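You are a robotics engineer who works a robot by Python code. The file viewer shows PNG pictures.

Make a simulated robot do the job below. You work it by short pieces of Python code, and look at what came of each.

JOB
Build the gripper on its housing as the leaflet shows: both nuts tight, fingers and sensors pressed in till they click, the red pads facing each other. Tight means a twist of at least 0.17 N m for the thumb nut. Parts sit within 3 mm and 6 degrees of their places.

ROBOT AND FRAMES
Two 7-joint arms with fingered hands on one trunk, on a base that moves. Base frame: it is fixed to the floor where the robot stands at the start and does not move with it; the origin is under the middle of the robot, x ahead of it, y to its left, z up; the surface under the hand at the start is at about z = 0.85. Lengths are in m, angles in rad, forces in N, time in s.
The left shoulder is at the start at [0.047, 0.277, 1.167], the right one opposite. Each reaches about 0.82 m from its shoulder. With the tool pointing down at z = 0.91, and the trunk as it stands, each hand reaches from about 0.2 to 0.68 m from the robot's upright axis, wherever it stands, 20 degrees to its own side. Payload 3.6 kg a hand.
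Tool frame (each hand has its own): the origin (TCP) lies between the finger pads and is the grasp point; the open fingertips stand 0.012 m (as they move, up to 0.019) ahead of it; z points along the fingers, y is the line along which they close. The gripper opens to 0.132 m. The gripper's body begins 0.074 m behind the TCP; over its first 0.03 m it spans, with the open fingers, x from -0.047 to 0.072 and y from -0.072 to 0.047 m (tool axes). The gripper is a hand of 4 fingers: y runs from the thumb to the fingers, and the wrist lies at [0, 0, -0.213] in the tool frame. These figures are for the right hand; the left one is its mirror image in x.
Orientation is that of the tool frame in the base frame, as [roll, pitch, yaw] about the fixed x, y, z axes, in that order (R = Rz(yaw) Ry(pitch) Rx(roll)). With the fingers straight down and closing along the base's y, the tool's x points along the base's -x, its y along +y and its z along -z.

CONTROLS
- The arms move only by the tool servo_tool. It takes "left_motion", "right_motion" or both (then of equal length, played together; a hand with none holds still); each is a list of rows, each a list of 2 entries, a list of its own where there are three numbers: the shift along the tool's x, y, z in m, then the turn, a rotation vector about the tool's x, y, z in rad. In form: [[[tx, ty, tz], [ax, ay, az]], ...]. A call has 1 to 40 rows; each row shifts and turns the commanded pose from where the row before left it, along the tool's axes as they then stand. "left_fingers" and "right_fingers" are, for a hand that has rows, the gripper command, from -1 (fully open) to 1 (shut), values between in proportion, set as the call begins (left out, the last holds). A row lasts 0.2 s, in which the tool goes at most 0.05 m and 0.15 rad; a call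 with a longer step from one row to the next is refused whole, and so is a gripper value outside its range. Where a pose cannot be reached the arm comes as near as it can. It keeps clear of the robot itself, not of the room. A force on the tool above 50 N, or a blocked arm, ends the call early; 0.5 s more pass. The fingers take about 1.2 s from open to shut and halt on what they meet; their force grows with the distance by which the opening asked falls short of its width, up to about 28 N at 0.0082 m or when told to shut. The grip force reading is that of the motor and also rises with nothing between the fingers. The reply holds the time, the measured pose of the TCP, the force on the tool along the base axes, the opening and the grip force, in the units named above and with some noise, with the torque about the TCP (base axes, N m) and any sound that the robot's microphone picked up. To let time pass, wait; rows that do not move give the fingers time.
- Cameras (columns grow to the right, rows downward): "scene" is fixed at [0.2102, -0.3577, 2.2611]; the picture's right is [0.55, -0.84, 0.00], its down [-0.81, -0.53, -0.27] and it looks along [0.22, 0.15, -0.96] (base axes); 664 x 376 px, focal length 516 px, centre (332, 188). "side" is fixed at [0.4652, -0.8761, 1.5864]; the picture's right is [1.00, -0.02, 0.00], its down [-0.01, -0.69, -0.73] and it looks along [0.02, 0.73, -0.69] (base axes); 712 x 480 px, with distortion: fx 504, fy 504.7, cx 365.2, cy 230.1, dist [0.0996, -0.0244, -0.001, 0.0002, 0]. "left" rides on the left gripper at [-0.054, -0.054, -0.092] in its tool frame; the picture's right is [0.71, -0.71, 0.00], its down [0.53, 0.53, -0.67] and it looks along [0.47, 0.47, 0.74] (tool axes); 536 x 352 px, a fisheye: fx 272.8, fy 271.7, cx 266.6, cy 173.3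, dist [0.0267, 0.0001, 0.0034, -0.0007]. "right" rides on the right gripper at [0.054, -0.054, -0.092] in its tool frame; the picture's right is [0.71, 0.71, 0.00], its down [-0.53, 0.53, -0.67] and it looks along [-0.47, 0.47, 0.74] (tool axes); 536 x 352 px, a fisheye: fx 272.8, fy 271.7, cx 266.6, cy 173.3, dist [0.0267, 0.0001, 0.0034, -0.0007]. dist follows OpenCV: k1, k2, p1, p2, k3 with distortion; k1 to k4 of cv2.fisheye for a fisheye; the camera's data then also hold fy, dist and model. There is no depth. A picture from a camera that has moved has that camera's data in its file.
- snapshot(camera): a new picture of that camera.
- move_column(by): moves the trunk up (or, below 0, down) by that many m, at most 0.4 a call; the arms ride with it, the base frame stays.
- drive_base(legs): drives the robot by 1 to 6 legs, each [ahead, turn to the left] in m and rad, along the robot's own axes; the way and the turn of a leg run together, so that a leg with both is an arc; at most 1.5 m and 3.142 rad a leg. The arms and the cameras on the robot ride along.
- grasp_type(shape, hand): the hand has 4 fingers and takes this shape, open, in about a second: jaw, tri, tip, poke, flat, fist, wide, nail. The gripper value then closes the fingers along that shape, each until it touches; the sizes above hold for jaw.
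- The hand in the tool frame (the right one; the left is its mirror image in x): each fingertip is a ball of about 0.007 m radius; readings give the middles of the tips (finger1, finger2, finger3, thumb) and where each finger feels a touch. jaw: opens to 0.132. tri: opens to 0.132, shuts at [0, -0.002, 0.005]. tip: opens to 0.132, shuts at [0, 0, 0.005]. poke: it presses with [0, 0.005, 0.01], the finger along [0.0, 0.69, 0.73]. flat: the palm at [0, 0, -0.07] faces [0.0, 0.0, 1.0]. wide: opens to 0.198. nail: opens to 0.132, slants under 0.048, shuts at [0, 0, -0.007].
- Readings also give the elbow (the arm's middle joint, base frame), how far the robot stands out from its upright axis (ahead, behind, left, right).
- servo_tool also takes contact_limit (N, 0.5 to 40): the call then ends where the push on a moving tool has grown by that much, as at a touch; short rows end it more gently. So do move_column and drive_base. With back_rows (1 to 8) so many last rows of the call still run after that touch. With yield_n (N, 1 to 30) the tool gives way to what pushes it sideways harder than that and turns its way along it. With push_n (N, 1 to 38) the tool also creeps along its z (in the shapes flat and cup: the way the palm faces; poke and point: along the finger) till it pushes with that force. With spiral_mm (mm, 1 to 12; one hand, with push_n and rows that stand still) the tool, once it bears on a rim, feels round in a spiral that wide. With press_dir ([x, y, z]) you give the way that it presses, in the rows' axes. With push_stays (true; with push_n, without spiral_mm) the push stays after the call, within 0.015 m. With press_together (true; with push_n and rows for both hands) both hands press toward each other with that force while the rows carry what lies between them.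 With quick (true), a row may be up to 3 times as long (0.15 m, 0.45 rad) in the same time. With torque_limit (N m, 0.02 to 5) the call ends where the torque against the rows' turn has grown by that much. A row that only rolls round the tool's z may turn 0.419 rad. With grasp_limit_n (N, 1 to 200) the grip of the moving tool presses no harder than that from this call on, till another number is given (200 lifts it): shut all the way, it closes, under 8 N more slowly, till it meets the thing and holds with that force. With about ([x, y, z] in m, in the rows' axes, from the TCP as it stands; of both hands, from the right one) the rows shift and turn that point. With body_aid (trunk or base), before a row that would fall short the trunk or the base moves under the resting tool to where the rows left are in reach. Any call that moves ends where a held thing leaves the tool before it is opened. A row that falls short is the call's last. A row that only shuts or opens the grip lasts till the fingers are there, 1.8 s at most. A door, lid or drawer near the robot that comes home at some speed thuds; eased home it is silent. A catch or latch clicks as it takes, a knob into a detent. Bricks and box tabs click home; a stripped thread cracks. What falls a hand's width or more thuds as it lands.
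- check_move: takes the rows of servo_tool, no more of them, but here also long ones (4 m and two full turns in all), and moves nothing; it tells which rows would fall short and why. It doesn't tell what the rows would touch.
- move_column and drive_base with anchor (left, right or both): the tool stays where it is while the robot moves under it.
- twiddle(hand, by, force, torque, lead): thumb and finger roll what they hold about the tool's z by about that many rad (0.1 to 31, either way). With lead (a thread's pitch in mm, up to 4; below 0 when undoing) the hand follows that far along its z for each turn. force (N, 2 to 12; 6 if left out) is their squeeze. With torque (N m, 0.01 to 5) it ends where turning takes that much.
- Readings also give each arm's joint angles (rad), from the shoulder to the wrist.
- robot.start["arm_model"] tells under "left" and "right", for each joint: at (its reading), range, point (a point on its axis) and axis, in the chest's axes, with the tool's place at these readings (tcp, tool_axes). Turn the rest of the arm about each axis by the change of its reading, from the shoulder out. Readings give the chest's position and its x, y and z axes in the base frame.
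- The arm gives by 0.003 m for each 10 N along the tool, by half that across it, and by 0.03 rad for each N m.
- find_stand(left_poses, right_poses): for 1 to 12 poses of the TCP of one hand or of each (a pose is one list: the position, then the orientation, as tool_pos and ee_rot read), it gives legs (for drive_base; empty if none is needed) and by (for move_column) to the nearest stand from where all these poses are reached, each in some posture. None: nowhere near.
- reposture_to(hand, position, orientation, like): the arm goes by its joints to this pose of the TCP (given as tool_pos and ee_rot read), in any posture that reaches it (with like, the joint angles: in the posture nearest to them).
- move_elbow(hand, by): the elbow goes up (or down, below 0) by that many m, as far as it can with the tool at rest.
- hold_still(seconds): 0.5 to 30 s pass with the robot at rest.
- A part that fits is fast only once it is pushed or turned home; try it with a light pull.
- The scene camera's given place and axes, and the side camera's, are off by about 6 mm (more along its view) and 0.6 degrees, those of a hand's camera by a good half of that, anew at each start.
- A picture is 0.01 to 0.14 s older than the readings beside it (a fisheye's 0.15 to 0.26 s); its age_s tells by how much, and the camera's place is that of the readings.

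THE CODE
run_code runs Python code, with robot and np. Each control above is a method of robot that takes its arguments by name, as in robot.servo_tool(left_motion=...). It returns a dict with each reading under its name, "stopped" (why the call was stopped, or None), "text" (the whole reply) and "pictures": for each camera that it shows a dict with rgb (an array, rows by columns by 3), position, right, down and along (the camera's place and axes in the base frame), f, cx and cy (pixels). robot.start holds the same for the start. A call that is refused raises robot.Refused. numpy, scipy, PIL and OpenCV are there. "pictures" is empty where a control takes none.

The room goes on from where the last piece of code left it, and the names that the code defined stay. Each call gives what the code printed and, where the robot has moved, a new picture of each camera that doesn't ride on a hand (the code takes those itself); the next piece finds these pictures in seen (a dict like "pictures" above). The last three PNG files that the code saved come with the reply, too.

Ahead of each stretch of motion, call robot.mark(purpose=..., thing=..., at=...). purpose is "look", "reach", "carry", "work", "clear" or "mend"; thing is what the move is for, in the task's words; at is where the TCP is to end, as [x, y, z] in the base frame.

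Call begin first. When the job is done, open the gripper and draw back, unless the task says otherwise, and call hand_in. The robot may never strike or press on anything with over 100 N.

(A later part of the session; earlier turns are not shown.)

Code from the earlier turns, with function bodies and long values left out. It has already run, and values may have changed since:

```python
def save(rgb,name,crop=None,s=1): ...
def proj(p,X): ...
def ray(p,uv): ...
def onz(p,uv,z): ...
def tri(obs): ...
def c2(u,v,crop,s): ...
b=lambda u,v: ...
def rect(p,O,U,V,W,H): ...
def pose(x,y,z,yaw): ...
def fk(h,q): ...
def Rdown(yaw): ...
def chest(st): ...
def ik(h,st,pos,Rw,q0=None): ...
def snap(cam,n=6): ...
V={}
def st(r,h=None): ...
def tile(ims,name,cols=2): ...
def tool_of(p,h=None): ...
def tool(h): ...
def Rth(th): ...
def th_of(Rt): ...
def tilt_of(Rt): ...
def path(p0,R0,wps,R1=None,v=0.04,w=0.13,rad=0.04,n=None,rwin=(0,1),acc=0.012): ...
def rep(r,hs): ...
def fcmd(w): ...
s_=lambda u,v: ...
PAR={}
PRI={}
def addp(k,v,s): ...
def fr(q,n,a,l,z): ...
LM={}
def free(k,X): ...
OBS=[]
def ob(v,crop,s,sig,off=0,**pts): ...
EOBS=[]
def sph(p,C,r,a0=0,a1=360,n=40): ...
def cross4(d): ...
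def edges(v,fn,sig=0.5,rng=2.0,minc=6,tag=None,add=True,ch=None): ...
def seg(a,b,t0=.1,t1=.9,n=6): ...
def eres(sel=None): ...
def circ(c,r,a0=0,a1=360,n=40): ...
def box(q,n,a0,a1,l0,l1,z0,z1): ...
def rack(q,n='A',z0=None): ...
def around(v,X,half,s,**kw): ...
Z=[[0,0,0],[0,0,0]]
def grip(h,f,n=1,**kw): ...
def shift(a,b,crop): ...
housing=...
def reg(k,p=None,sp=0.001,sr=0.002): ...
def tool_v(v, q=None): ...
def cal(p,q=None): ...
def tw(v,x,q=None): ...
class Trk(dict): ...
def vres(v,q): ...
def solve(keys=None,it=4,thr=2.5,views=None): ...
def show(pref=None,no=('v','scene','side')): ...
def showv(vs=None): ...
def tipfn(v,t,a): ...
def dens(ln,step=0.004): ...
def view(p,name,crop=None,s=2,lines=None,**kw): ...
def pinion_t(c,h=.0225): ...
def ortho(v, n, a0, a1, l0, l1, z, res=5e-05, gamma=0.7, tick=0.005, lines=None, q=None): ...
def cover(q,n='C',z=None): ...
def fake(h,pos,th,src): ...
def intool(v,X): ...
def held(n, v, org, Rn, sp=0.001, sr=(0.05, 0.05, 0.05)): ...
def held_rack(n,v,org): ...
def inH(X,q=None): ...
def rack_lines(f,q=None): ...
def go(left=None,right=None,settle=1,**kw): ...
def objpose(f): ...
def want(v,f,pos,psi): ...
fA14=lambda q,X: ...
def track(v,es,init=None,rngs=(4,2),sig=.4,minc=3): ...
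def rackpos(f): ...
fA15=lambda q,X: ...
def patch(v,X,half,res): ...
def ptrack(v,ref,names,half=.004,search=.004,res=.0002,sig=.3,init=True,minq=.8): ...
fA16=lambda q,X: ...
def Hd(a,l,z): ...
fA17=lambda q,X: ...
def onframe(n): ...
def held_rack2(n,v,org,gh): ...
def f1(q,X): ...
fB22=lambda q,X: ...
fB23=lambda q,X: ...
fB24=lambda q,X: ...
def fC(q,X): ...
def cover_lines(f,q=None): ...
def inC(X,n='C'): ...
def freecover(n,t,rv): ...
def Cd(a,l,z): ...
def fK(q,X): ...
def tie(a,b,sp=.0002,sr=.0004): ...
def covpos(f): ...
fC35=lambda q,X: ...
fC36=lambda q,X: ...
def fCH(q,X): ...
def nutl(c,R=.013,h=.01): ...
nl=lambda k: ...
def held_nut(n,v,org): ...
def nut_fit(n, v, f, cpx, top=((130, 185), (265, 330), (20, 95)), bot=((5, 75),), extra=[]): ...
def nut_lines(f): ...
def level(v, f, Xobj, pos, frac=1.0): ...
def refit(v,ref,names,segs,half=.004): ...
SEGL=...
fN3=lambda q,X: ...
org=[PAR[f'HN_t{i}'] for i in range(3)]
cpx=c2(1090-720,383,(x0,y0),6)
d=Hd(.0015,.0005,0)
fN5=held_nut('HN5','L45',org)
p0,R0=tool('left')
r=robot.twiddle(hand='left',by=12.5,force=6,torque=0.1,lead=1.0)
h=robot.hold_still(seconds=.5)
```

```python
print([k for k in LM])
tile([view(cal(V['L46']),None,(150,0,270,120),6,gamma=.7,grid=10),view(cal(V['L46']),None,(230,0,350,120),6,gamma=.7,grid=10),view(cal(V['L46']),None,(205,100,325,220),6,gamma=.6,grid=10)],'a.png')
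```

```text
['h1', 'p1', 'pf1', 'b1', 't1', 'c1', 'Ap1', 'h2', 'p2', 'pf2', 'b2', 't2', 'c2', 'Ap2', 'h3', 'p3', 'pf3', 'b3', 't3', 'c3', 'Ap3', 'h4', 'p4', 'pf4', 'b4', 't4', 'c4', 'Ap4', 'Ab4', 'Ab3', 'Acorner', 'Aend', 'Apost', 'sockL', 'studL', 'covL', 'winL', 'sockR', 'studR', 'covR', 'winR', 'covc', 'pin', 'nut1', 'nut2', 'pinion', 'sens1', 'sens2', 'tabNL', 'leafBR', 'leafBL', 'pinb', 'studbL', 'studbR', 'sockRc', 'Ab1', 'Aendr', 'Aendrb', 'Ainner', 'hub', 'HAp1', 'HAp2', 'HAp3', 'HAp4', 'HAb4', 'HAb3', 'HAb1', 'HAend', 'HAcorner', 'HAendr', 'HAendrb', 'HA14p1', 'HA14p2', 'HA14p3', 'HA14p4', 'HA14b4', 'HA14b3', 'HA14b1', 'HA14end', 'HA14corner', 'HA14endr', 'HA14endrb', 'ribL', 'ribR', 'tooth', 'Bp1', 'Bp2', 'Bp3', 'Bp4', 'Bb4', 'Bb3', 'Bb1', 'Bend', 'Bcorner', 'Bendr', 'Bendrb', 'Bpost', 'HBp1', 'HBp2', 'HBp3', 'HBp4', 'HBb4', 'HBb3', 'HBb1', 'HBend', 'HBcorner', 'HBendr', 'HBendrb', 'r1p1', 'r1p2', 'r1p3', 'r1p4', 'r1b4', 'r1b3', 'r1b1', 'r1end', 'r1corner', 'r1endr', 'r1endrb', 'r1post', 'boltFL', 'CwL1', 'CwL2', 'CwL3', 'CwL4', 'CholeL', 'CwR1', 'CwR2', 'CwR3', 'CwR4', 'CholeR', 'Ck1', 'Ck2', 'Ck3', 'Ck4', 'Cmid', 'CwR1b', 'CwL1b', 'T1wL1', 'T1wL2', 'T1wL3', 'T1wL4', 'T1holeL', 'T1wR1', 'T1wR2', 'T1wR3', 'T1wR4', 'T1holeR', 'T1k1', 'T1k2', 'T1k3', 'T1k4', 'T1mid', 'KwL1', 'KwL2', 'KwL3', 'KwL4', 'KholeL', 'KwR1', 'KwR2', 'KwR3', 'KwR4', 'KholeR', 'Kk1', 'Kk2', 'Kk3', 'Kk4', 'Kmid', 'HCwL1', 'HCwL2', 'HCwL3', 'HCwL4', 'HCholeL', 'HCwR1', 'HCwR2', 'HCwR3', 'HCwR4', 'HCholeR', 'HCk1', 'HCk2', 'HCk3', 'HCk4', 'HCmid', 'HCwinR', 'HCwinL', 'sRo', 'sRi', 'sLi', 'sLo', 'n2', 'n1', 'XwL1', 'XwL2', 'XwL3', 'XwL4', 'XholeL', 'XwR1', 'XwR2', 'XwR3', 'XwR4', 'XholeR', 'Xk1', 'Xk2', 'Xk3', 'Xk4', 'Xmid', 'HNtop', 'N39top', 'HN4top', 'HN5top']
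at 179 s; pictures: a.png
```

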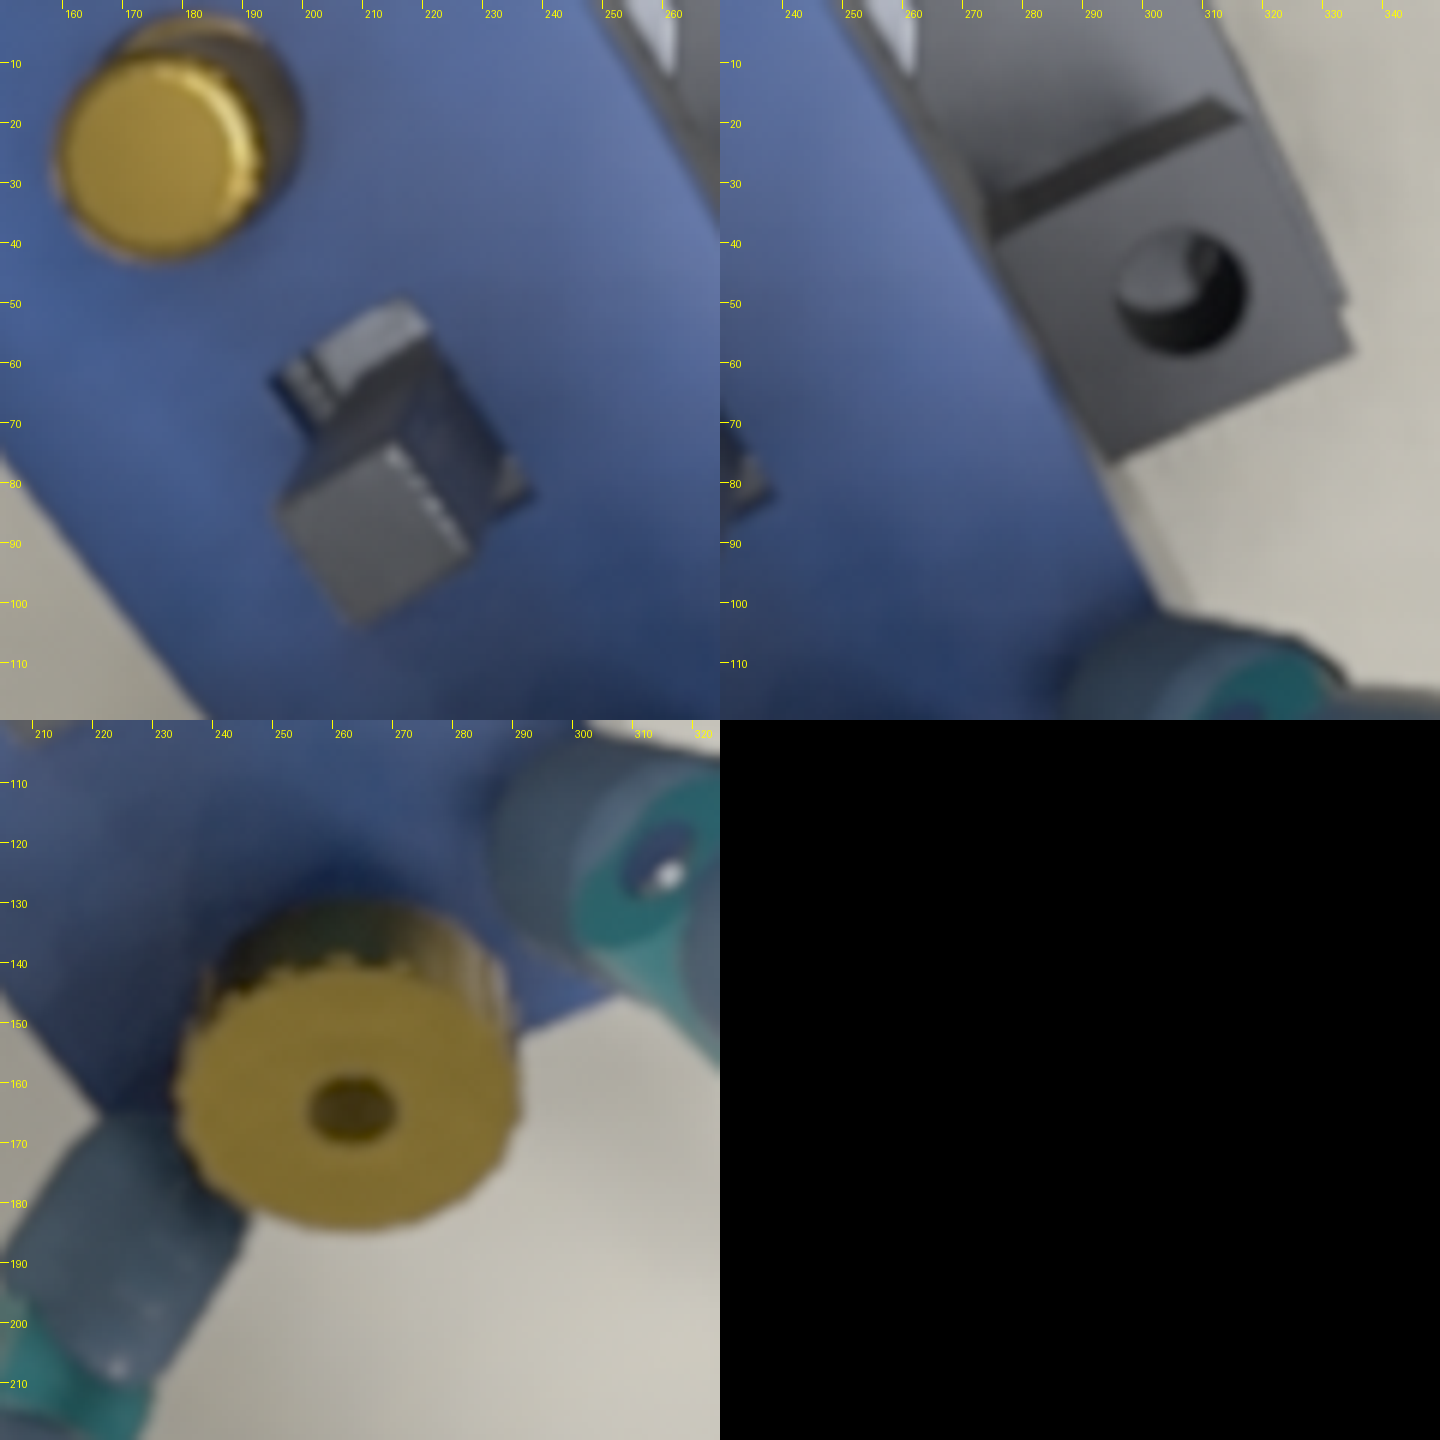

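```python
print([np.round(inH(LM[f'r1p{i}'](PAR)),4) for i in (1,2,3,4)])
ptz=lambda q:LM['r1p1'](q)[2]
addp('r2a',-.0006,.001); addp('r2l',.0263,.003); addp('r2psi',0,.02)
def r2c(q,sa,sl):
    c,s=np.cos(q['r2psi']),np.sin(q['r2psi']); a,l=sa*q['ps']/2,sl*q['ps']/2
    return fr(q,'H',q['r2a']+c*a-s*l,q['r2l']+s*a+c*l,ptz(q))
for i,(sa,sl) in enumerate([(-1,1),(1,1),(1,-1),(-1,-1)]): LM[f'r2p{i+1}']=lambda q,sa=sa,sl=sl:r2c(q,sa,sl)
addp('nLz',.935,.01); addp('nLa',0,.0003); addp('nLl',0,.0003); LM['nutL']=lambda q:fr(q,'H',q['nLa'],q['ds']+q['nLl'],q['nLz'])
ob('L46',(150,0),6,.6,hub=(157,160),r2p3=(272,512),r2p4=(392,441),r2p1=(480,556),r2p2=(358,630))
ob('L46',(230,0),6,.4,off=720,sockL=(1182,291),sLo=(1356,352),sLi=(1245,118))
ob('L46',(205,100),6,.3,nutL=(352,1110-720))
ks=[k for k in PAR if k.startswith(('vL46_','r2','nL'))]
solve(keys=ks,views=['L46'])
for rg in (2.5,1.5):
    EOBS[:]=[e for e in EOBS if e[0]!='L46']
    for a,b,t0,t1 in [('Xk2','Xk3',.08,.55),('Xk1','Xk4',.12,.45),('Xk1','Xk2',.2,.3)]: edges('L46',seg(a,b,t0,t1,6),sig=.7,rng=rg,tag=(a,b),minc=3)
    edges('L46',lambda q,p:circ(LM['nutL'](q),q['nRt'],0,330,12),sig=.5,rng=rg,tag='nut',minc=2)
    solve(keys=ks,views=['L46'])
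showv(['L46']); show(('r2','nL'))
posts=lambda:[np.array([LM[f'{n}p{i}'](PAR) for i in (1,2,3,4,1)]) for n in('r1','r2')]
view(cal(V['L46']),'a.png',(140,0,350,200),5,gamma=.7,lines=cover_lines(fCH)+posts()+[circ(LM['nutL'](PAR),PAR['nRt']),circ(LM['sockL'](PAR),.005),circ(LM['nutL'](PAR)-[0,0,.01],PAR['nRt'])])
print(inH(tool_v('L46')[0]), intool('L46',LM['nutL'](PAR)))
```

```text
[array([ 0.0051, -0.0215,  0.9351]), array([ 0.0052, -0.0306,  0.9351]), array([-0.0039, -0.0307,  0.9351]), array([-0.004 , -0.0216,  0.9351])]
rms 0.55
rms 0.98
rms 0.87
L46 [ 0.7 -0.4 -0.1 -0.6  0.3  2.4]
r2a -0.4±0.2; r2l 26.7±0.2; r2psi 11.2±13.6; nLz 936.0±0.4; nLa 0.0±0.2; nLl -0.4±0.2
[0.     0.0664 0.9345] [-0.0007 -0.0002 -0.0015]
at 179 s; pictures: a.png
```

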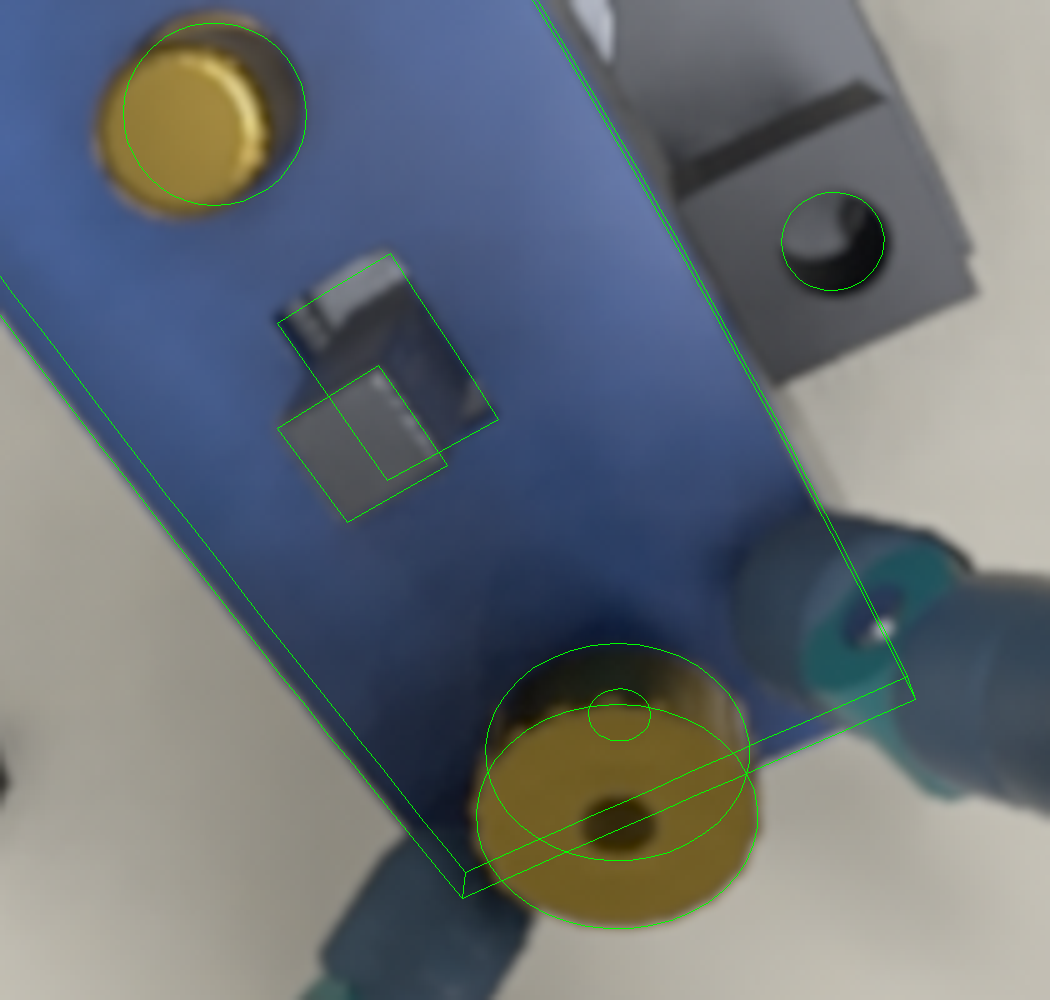

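```python
def rollrows(ang,step=.4,dz=0,ease=True):
    n=int(np.ceil(abs(ang)/step))+(1 if ease else 0); w=np.ones(n)
    if ease and n>2: w[0]=w[-1]=.5
    w/=w.sum(); return [[[0,0,0],[0,0,float(ang*x)]] for x in w]
def mom(h,r): return float(-r[h+'_moment'][2])
p0,R0=tool_v('L46'); tp=LM['nutL'](PAR).copy(); tp[2]=p0[2]+.0025
rows=path(p0,R0,[tp],Rth(np.radians(-55)),n=2)+rollrows(-np.radians(143))
robot.mark(purpose='work',thing='first thumb nut',at=[float(x) for x in tp])
r=robot.servo_tool(left_motion=rows+[Z]*2); rep(r,['left']); print(r['left_fingertips'],r['left_touch'])
reg('L47',snap('left',6),sp=.0015,sr=.003)
view(cal(V['L47']),'a.png',None,2.5,gamma=.7,lines=cover_lines(fCH)+posts()+[circ(LM['nutL'](PAR),PAR['nRt'])],pts={'tcp':tool_v('L47')[0]})
```

```text
t 181.0 stopped: None
   ["left joints allow a turn about the tool's z of: [4.363, -1.92]"]
   left [ 0.5433 -0.1551  0.9354] th 88.11 tilt [-0.0043 -0.0057] F [-0.1, 0.4, 0.1] M [-0.02, 0.02, -0.01] w 0.032 g 0.1
Traceback (most recent call last):
  File "code89", line 10, in <module>
    r=robot.servo_tool(left_motion=rows+[Z]*2); rep(r,['left']); print(r['left_fingertips'],r['left_touch'])
                                                                                            ~^^^^^^^^^^^^^^
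KeyError: 'left_touch'
at 181 s; pictures: scene, side
```

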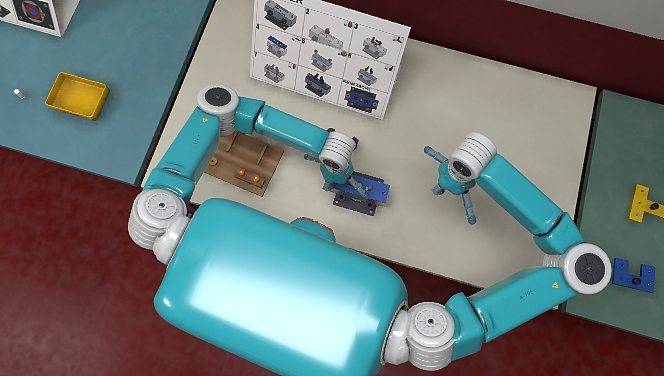

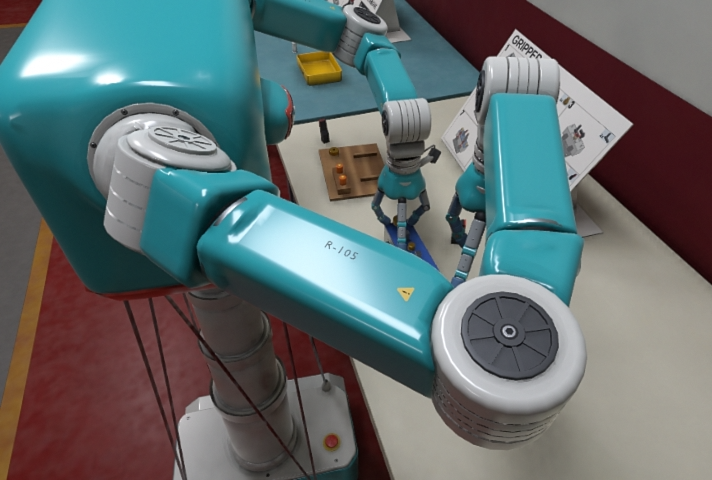

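```python
reg('L47',snap('left',6),sp=.0015,sr=.003)
v='L47'; X=LM['nutL'](PAR)
tile([around(v,X,60,6,gamma=.6,lines=cover_lines(fCH)+posts()+[circ(X,PAR['nRt']),circ(X,.003)],pts={'tcp':tool_v(v)[0]},grid=10),view(cal(V[v]),None,(176,0,536,300),2,gamma=.7,lines=cover_lines(fCH)+posts())],'a.png')
print(r['left_fingertips'],r['left_tool_pos'])
```

```text
[[-0.0958, -0.0003, -0.0099], [-0.0001, 0.0222, 0.0049], [0.0946, 0.0001, -0.0083], [0.0005, -0.0238, 0.0052]] [0.5443, -0.157, 0.9348]
at 181 s; pictures: a.png
```

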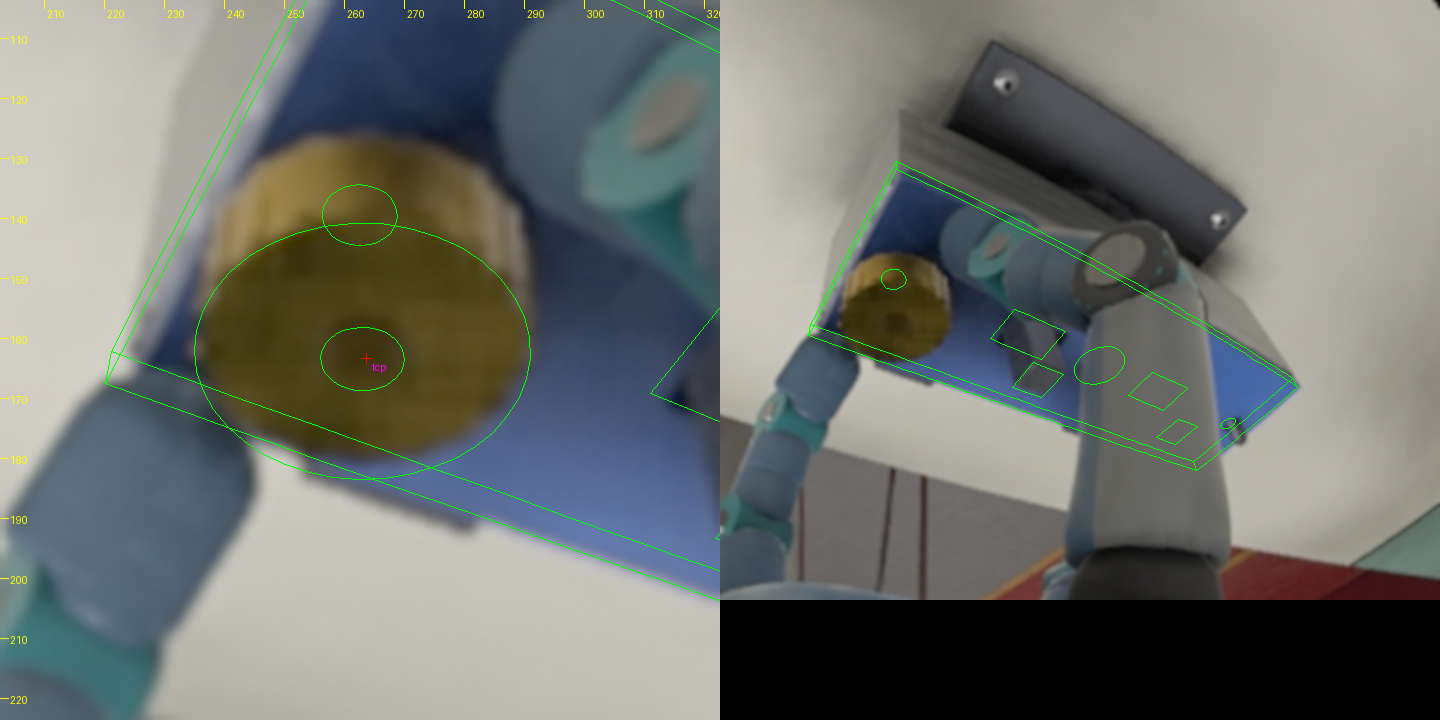

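```python
def grip(h,f,n=1,**kw):
    r=robot.servo_tool(**{h+'_motion':[Z]*n,h+'_fingers':f},**kw); rep(r,[h]); print('   tips',r[h+'_fingertips'],{k:v for k,v in r.items() if 'touch' in k}); return r
r=grip('left',fcmd(.019),1,grasp_limit_n=10)
r=robot.servo_tool(left_motion=rollrows(np.radians(143),.25),torque_limit=.1); rep(r,['left']); print(r['left_fingertips'],r.get('left_touch'))
reg('L48',snap('left',6),sp=.0015,sr=.003)
v='L48'
tile([around(v,X,60,6,gamma=.6,pts={'tcp':tool_v(v)[0]},grid=10),view(cal(V[v]),None,(100,0,460,300),2,gamma=.7,lines=cover_lines(fCH)+posts())],'a.png')
```

```text
t 182.3 stopped: None
   ["left joints allow a turn about the tool's z of: [4.363, -1.92]"]
   left [ 0.5431 -0.1541  0.934 ] th 87.94 tilt [-0.0035 -0.0046] F [-0.5, -0.5, 0.8] M [-0.01, -0.02, 0.02] w 0.0228 g 9.7
   tips [[-0.0876, 0.0003, -0.0021], [-0.0003, 0.0154, 0.0038], [0.0858, -0.0001, -0.0006], [0.0002, -0.0151, 0.004]] {'left_touch': [None, [-0.0001, 0.0112, 0.0035], None, [0.0002, -0.011, 0.0045]]}
t 185.0 stopped: None
   ["left joints allow a turn about the tool's z of: [1.92, -4.363]"]
   left [ 0.5435 -0.1542  0.9354] th -55.26 tilt [-0.0015 -0.0023] F [0.9, -0.5, -0.4] M [-0.01, 0.02, 0.05] w 0.0214 g 8.2
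[[-0.0745, -0.0004, 0.0041], [0.0002, 0.0163, 0.0045], [0.075, 0.0006, 0.0039], [0.0002, -0.0151, 0.004]] [None, [-0.0008, 0.0113, 0.0037], None, [-0.0005, -0.0108, 0.004]]
at 185 s; pictures: scene, side, a.png
```

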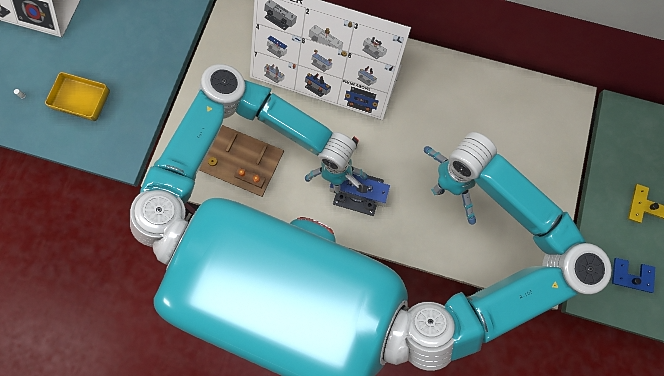

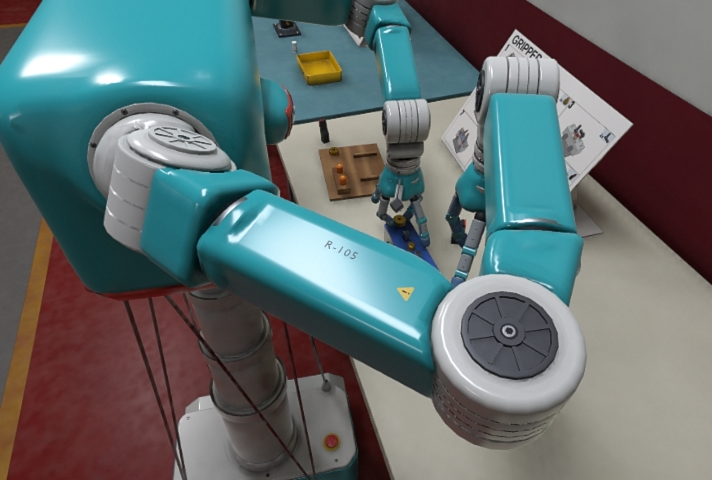

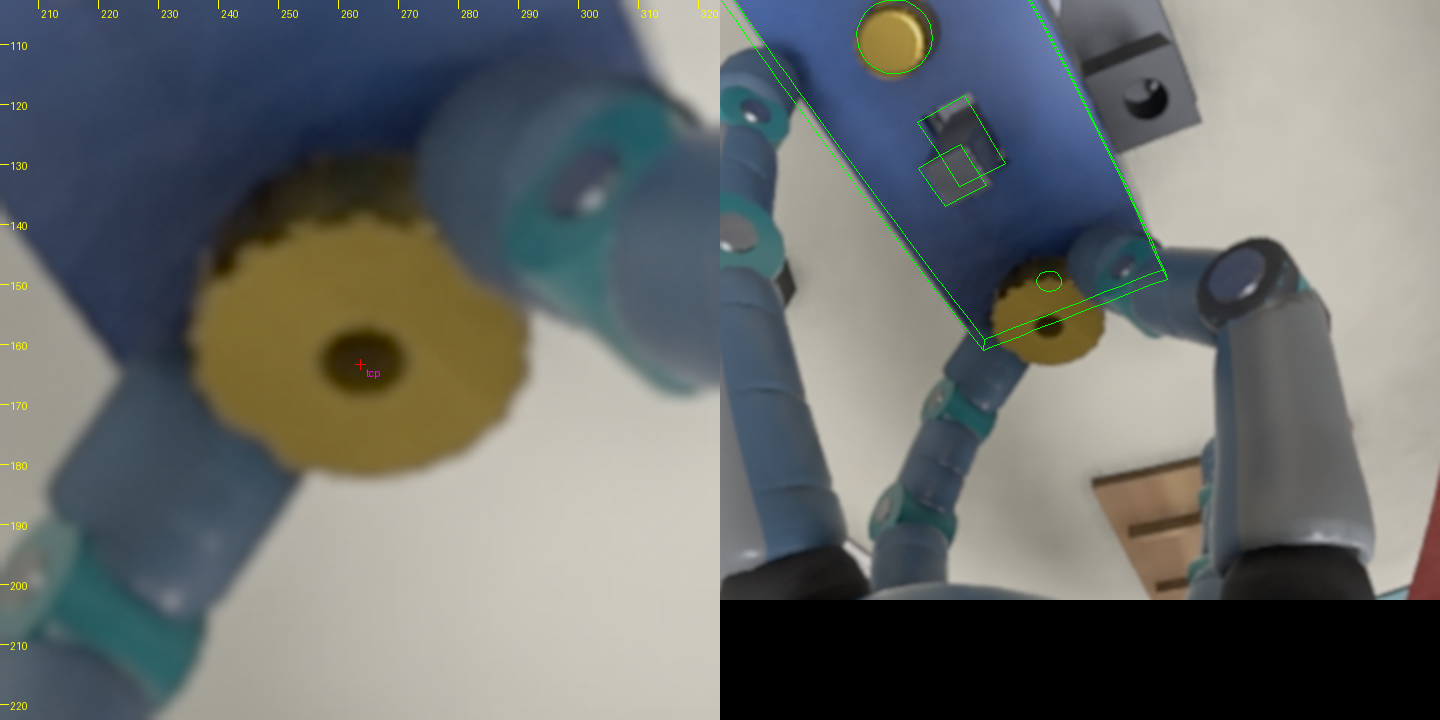

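```python
def stroke(h,hi,lo,tl=.1,gl=10,step=.25,dz=0):
    th=np.degrees(th_of(tool(h)[1])); th=lo+((th-lo+90)%360-90)
    robot.servo_tool(**{h+'_motion':[Z],h+'_fingers':fcmd(.031)})
    r=robot.servo_tool(**{h+'_motion':rollrows(-np.radians(hi-th))})
    if r['stopped']: rep(r,[h]); return r
    robot.servo_tool(**{h+'_motion':[Z],h+'_fingers':fcmd(.019)},grasp_limit_n=gl)
    r=robot.servo_tool(**{h+'_motion':rollrows(np.radians(hi-lo),step)},torque_limit=tl); rep(r,[h]); return r
for i in range(2):
    r=stroke('left',88,-55)
    if r['stopped']: break
reg('L49',snap('left',6),sp=.0015,sr=.003); reg('R49',snap('right',8),sp=.0015,sr=.003)
v='L49'
tile([around(v,X,60,6,gamma=.6,pts={'tcp':tool_v(v)[0]},grid=10),view(cal(V[v]),None,(100,0,460,300),2,gamma=.7,lines=cover_lines(fCH)+posts())],'a.png')
```

```text
t 192.0 stopped: None
   ["left joints allow a turn about the tool's z of: [1.92, -4.363]"]
   left [ 0.5435 -0.1543  0.9363] th -54.78 tilt [-0.0026 -0.0011] F [0.3, 1.3, 0.0] M [0.03, -0.02, 0.04] w 0.0211 g 7.1
t 199.1 stopped: None
   ["left joints allow a turn about the tool's z of: [1.92, -4.363]"]
   left [ 0.5447 -0.1534  0.9355] th -55.03 tilt [-0.0008 -0.0002] F [-0.2, 1.0, 0.0] M [0.03, -0.02, 0.01] w 0.0228 g 10.1
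at 199 s; pictures: scene, side, a.png
```

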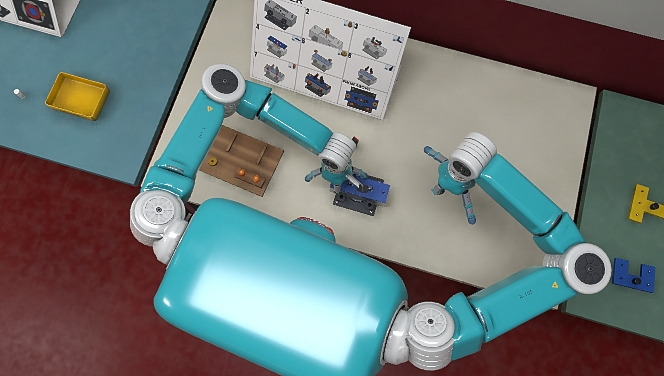

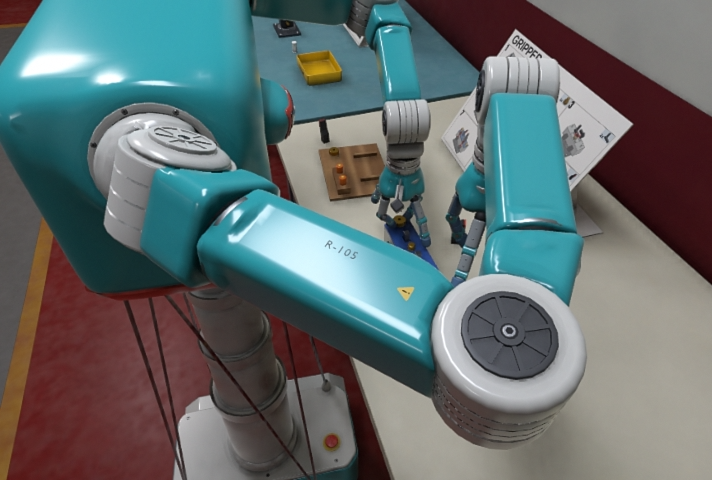

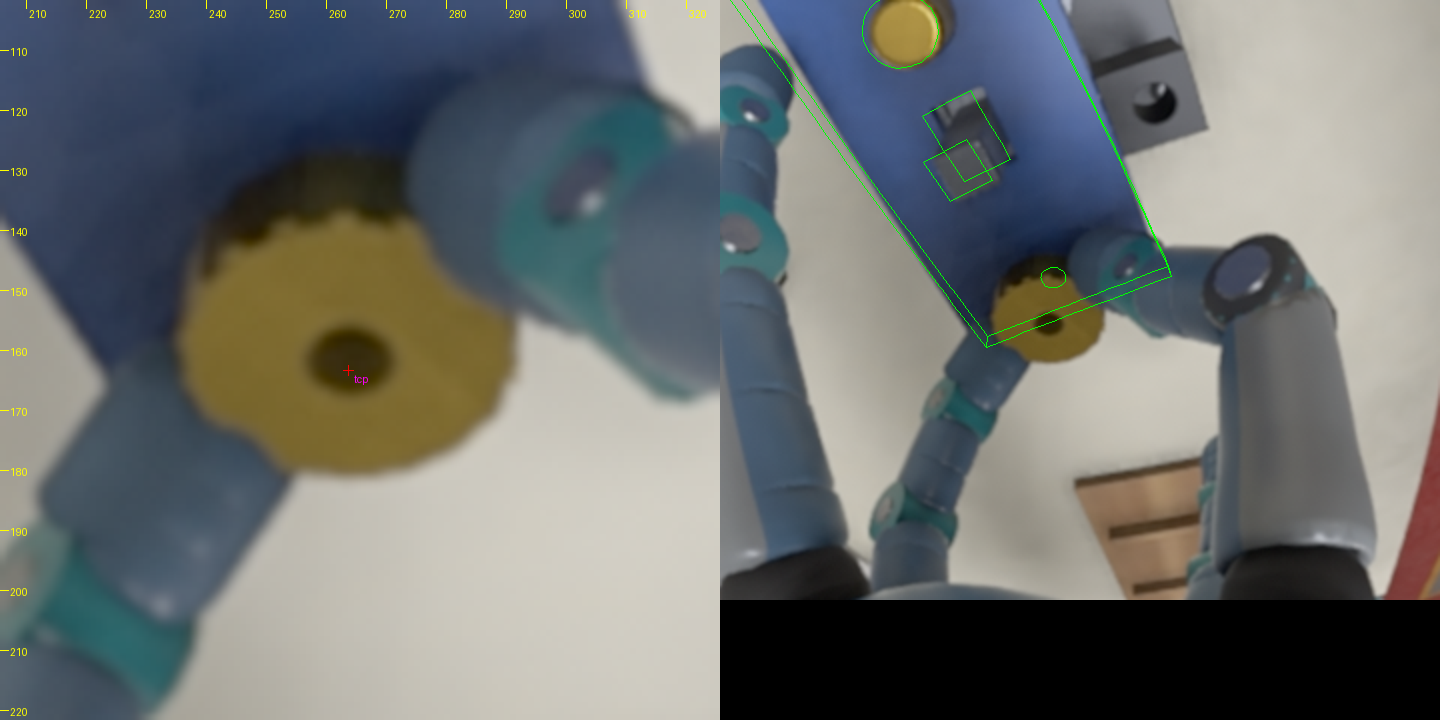

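```python
def nutz(v,ref,key,s=1):
    ptrack(v,ref,['hub','sockL','sLo','sLi','r2p1','r2p2','r2p3','r2p4','XwL1','XwL3'],half=.004)
    addp(key+'z',.935,.01); addp(key+'a',0,.0001); addp(key+'l',-.0004,.0001); LM[key]=lambda q:fr(q,'H',q[key+'a'],s*q['ds']+q[key+'l'],q[key+'z'])
    p=cal(V[v]); im=V[v]['rgb']; sub=im[150:175,250:278].sum(2); w=np.clip((np.percentile(sub,70)+sub.min())/2-sub,0,None); yy,xx=np.mgrid[150:175,250:278]; c=np.array([(w*xx).sum(),(w*yy).sum()])/w.sum()
    OBS[:]=[o for o in OBS if not(o[0]==v and o[1].startswith(('nut',key)))]; EOBS[:]=[e for e in EOBS if e[0]!=v]
    OBS.append((v,key,c,.2)); solve(keys=[k for k in PAR if k.startswith((f'v{v}_',key))],views=[v]); print(v,c); show(key)
nutz('L48','L46','q48'); nutz('L49','L46','q49')
sub=V['L46']['rgb'][150:175,250:278].sum(2); w=np.clip((np.percentile(sub,70)+sub.min())/2-sub,0,None); yy,xx=np.mgrid[150:175,250:278]; print(np.array([(w*xx).sum(),(w*yy).sum()])/w.sum(),[o[2] for o in OBS if o[1]=='nutL'])
tile([view(V[v],None,(240,190,295,245),10,gamma=.7,grid=5) for v in ('R45','R46','R49')],'a.png',3)
```

```text
outlier L48 hub [-1.   0.9]
  outlier L48 sLo [-0.2 -1.3]
  outlier L48 r2p3 [1.1 0. ]
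rms 1.95
  outlier L48 hub [-1.1  0.8]
  outlier L48 sockL [0.8 0.2]
  outlier L48 sLo [-0.2 -1.3]
  outlier L48 r2p1 [-0.5 -0.9]
  outlier L48 r2p3 [1.  0.1]
rms 1.98
['hub 0.96 (-0.5,-0.2)', 'sockL 0.91 (0.4,-0.2)', 'sLo 0.99 (-0.1,0.7)', 'sLi 0.99 (0.1,0.1)', 'r2p1 0.87 (-0.1,0.4)', 'r2p2 0.89 (-0.1,0.0)', 'r2p3 0.98 (0.3,-0.1)', 'r2p4 0.93 (0.1,-0.1)', 'XwL1 0.95 (-0.2,0.1)', 'XwL3 0.97 (-0.0,-0.3)']
L48 [ 0.5 -0.6  1.  -3.2  0.7  7.6]
  outlier L48 hub [-1.   0.8]
  outlier L48 sLo [-0.3 -1.1]
  outlier L48 r2p1 [-0.7 -0.9]
  outlier L48 r2p3 [0.8 0. ]
  outlier L48 q48 [0.6 0. ]
rms 1.90
L48 [263.9379 162.5277]
q48z 936.1±0.3; q48a 0.1±0.1; q48l -0.5±0.1
  outlier L49 hub [-3.7  2.6]
  outlier L49 sLo [ 0.  -5.1]
  outlier L49 sLi [ 0.3 -3.5]
  outlier L49 r2p2 [-0.  -0.9]
  outlier L49 r2p3 [0.8 0.6]
  outlier L49 XwL3 [0.1 1. ]
rms 6.19
  outlier L49 hub [-3.9  2.7]
  outlier L49 sLo [ 0.  -5.1]
  outlier L49 sLi [ 0.2 -3.6]
  outlier L49 r2p2 [ 0.1 -0.9]
  outlier L49 r2p3 [0.8 0.7]
  outlier L49 XwL3 [0.2 1.3]
rms 6.36
['hub 0.89 (-1.7,-0.7)', 'sockL lost 0.78', 'sLo 0.99 (0.1,2.8)', 'sLi 0.96 (0.2,1.8)', 'r2p1 0.87 (0.2,-0.1)', 'r2p2 0.90 (0.1,0.4)', 'r2p3 0.97 (0.2,-0.3)', 'r2p4 0.89 (-0.1,0.0)', 'XwL1 0.92 (-0.2,0.2)', 'XwL3 0.98 (-0.1,-0.6)']
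L49 [ 0.8 -0.7  1.1 -7.7 -1.9 14.2]
  outlier L49 hub [-3.7  2.7]
  outlier L49 sLo [-0.2 -4.5]
  outlier L49 sLi [ 0.2 -3. ]
  outlier L49 r2p2 [-0.2 -1. ]
  outlier L49 XwL1 [-0.8 -0.4]
  outlier L49 XwL3 [0.2 1.2]
  outlier L49 q49 [ 3.3 -0. ]
rms 6.63
L49 [263.9256 161.4355]
q49z 936.5±0.3; q49a 0.2±0.1; q49l -0.5±0.1
[263.2844 164.4782] [array([263.25  , 164.5833])]
at 199 s; pictures: a.png
```

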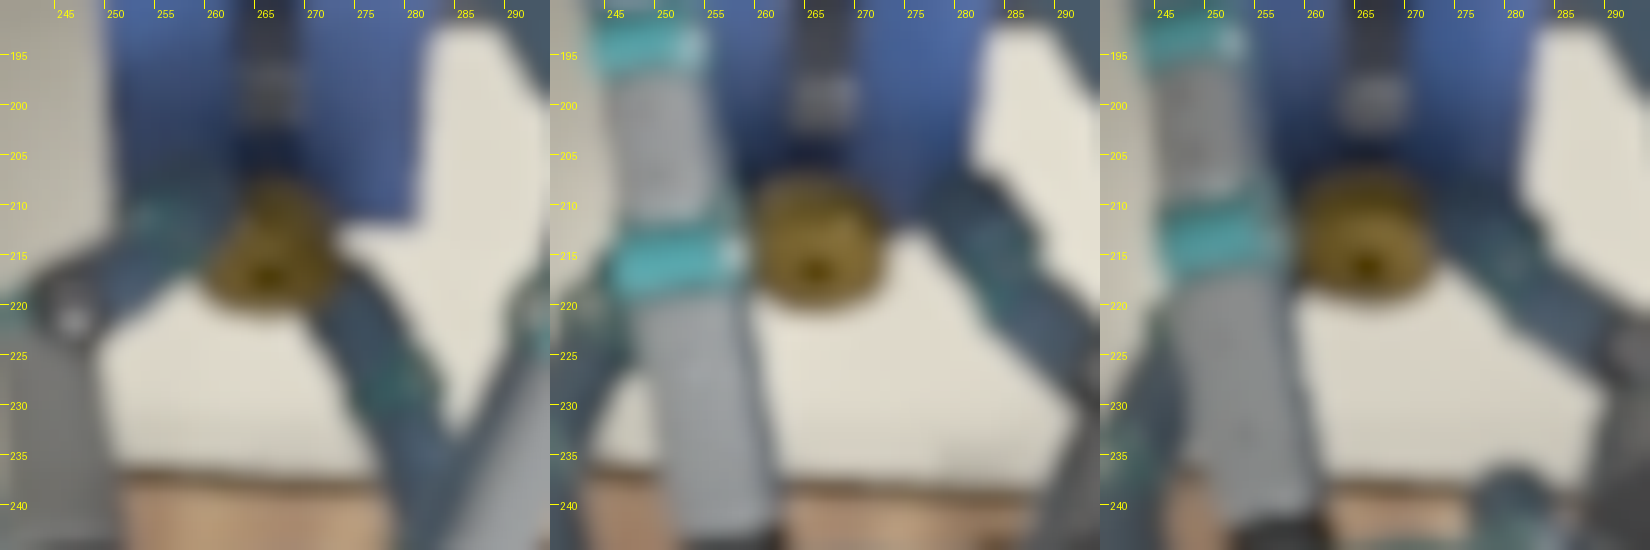

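```python
h=robot.hold_still(seconds=.5); print(h['left_mean force'],h['left_moment'])
reg('L50',snap('left',6),sp=.0015,sr=.003)
PRI['vL48_r2']=(0,.03);PRI['vL49_r2']=(0,.03)
nutz('L48','L46','q48'); nutz('L49','L46','q49'); nutz('L50','L46','q50')
```

```text
[0.02, 1.78, 0.05] [0.0, 0.01, 0.01]
  outlier L48 r2p3 [ 1.  -0.2]
rms 1.64
  outlier L48 sockL [0.8 0.6]
  outlier L48 r2p1 [-0.5 -0.8]
  outlier L48 r2p3 [ 1.2 -0.1]
rms 1.68
['hub 0.96 (-0.4,-0.1)', 'sockL 0.91 (0.3,-0.3)', 'sLo 0.99 (-0.2,0.5)', 'sLi 0.99 (0.2,-0.1)', 'r2p1 0.87 (-0.2,0.4)', 'r2p2 0.89 (-0.2,0.1)', 'r2p3 0.98 (0.4,-0.1)', 'r2p4 0.93 (0.1,-0.1)', 'XwL1 0.95 (-0.2,0.2)', 'XwL3 0.97 (-0.0,-0.1)']
L48 [ 0.1 -0.6  1.2  1.4  1.5 18.1]
  outlier L48 sockL [0.8 0.8]
  outlier L48 r2p3 [ 1.1 -0.1]
rms 1.67
L48 [263.9379 162.5277]
q48z 935.8±0.3; q48a 0.1±0.1; q48l -0.4±0.1
  outlier L49 hub [-1.2  1. ]
  outlier L49 sLo [-1.4 -1.3]
  outlier L49 sLi [0.9 0.1]
  outlier L49 r2p2 [-0.9 -1.4]
  outlier L49 r2p3 [ 0.8 -0.3]
  outlier L49 XwL1 [-1.6  0. ]
rms 2.81
  outlier L49 q49 [-0.1  0.7]
  outlier L49 hub [-1.3  0.8]
  outlier L49 sLo [-1.  -1.3]
  outlier L49 sLi [1.2 0.1]
  outlier L49 r2p2 [-0.4 -1.4]
  outlier L49 r2p3 [ 1.3 -0. ]
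  outlier L49 XwL1 [-1.2 -0.2]
rms 2.69
['hub 0.87 (-0.7,-0.3)', 'sockL lost 0.78', 'sLo 0.99 (-0.7,0.9)', 'sLi 0.96 (0.4,0.1)', 'r2p1 0.85 (0.1,0.1)', 'r2p2 0.90 (-0.0,0.6)', 'r2p3 0.96 (0.4,-0.1)', 'r2p4 0.89 (0.0,0.0)', 'XwL1 0.91 (-0.5,0.2)', 'XwL3 0.98 (0.2,-0.1)']
L49 [-1.1 -1.2  1.7 -0.4 -0.9 61.6]
  outlier L49 hub [-1.5  0.1]
  outlier L49 sLi [2.2 0.3]
  outlier L49 r2p2 [-0.7 -0.9]
  outlier L49 r2p3 [0.9 0.1]
  outlier L49 XwL1 [-1.2  0.1]
rms 2.52
L49 [263.9256 161.4355]
q49z 935.2±0.3; q49a 0.0±0.1; q49l -0.4±0.1
  outlier L50 sockL [0.6 0.8]
  outlier L50 r2p1 [-0.6 -0.9]
  outlier L50 r2p3 [0.9 0.1]
rms 1.58
  outlier L50 sockL [0.5 0.8]
  outlier L50 r2p3 [ 1.  -0.1]
rms 1.42
['hub 0.96 (-0.1,0.1)', 'sockL 0.98 (0.2,-0.4)', 'sLo 0.99 (-0.1,0.3)', 'sLi 0.99 (0.2,-0.1)', 'r2p1 0.88 (-0.1,0.2)', 'r2p2 0.89 (-0.2,0.1)', 'r2p3 0.98 (0.4,-0.0)', 'r2p4 0.93 (0.1,-0.1)', 'XwL1 0.97 (-0.2,0.0)', 'XwL3 0.97 (-0.0,-0.0)']
L50 [ 0.6 -1.3  0.7  1.6  2.4 -2.5]
  outlier L50 sockL [0.5 0.8]
  outlier L50 r2p3 [ 1.  -0.1]
rms 1.35
L50 [264.0653 161.6001]
q50z 935.1±0.2; q50a 0.0±0.1; q50l -0.4±0.1
at 200 s; pictures: scene, side
```

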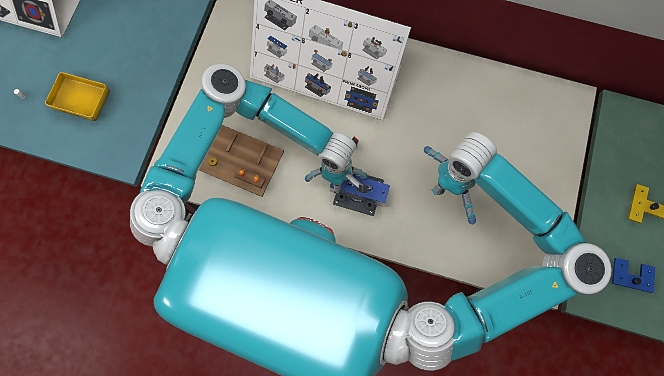

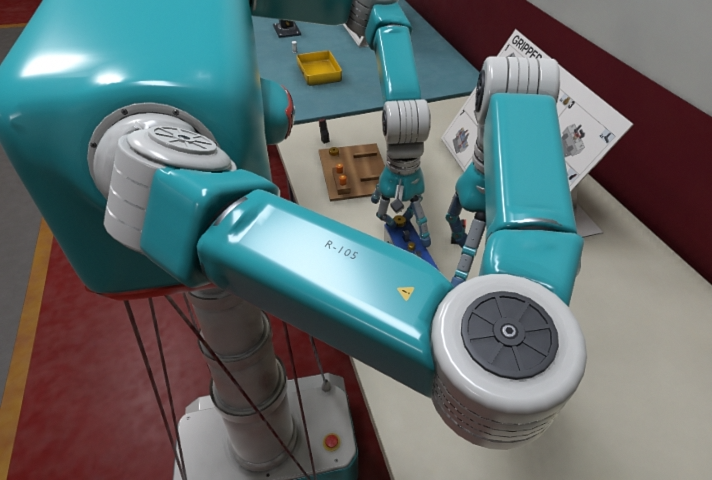

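```python
for i in range(3):
    r=stroke('left',88,-55)
    if r['stopped']: break
print(r['left_fingertips'],r.get('left_touch'))
h=robot.hold_still(seconds=.5); print(h['left_mean force'],h['left_moment'])
reg('L51',snap('left',6),sp=.0015,sr=.003)
v='L51'
tile([around(v,X,60,6,gamma=.6,pts={'tcp':tool_v(v)[0]},grid=10),view(cal(V[v]),None,(100,0,460,300),2,gamma=.7,lines=cover_lines(fCH)+posts())],'a.png')
```

```text
t 206.8 stopped: None
   ["left joints allow a turn about the tool's z of: [1.92, -4.363]"]
   left [ 0.5439 -0.1539  0.9354] th -55.30 tilt [-0.0023  0.0023] F [0.5, 0.7, 0.0] M [-0.03, -0.01, 0.02] w 0.0223 g 9.9
t 213.8 stopped: None
   ["left joints allow a turn about the tool's z of: [1.92, -4.363]"]
   left [ 0.5438 -0.154   0.9366] th -55.19 tilt [-0.0011 -0.0016] F [0.4, 0.0, 0.1] M [0.0, 0.0, 0.03] w 0.0204 g 4.9
t 220.4 stopped: stopped in row 8 (left hand): the torque grew by the amount asked; the commanded pose is now the measured one
   ["left joints allow a turn about the tool's z of: [2.793, -3.491]", 'stopped in row 8 (left hand): the torque grew by the amount asked; the commanded pose is now the measured one']
   left [ 0.5433 -0.1545  0.9355] th -4.83 tilt [-0.0028 -0.0007] F [-1.2, 0.1, 0.7] M [-0.02, 0.02, 0.08] w 0.0207 g 9.9
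[[-0.0749, 0.0002, 0.0026], [0.0, 0.0156, 0.0046], [0.0815, 0.0004, 0.0017], [0.0003, -0.0151, 0.0049]] [None, [-0.0011, 0.012, 0.0033], None, [0.0006, -0.0108, 0.0042]]
[-0.11, 0.97, 1.53] [0.02, 0.01, 0.05]
at 221 s; pictures: scene, side, a.png
```

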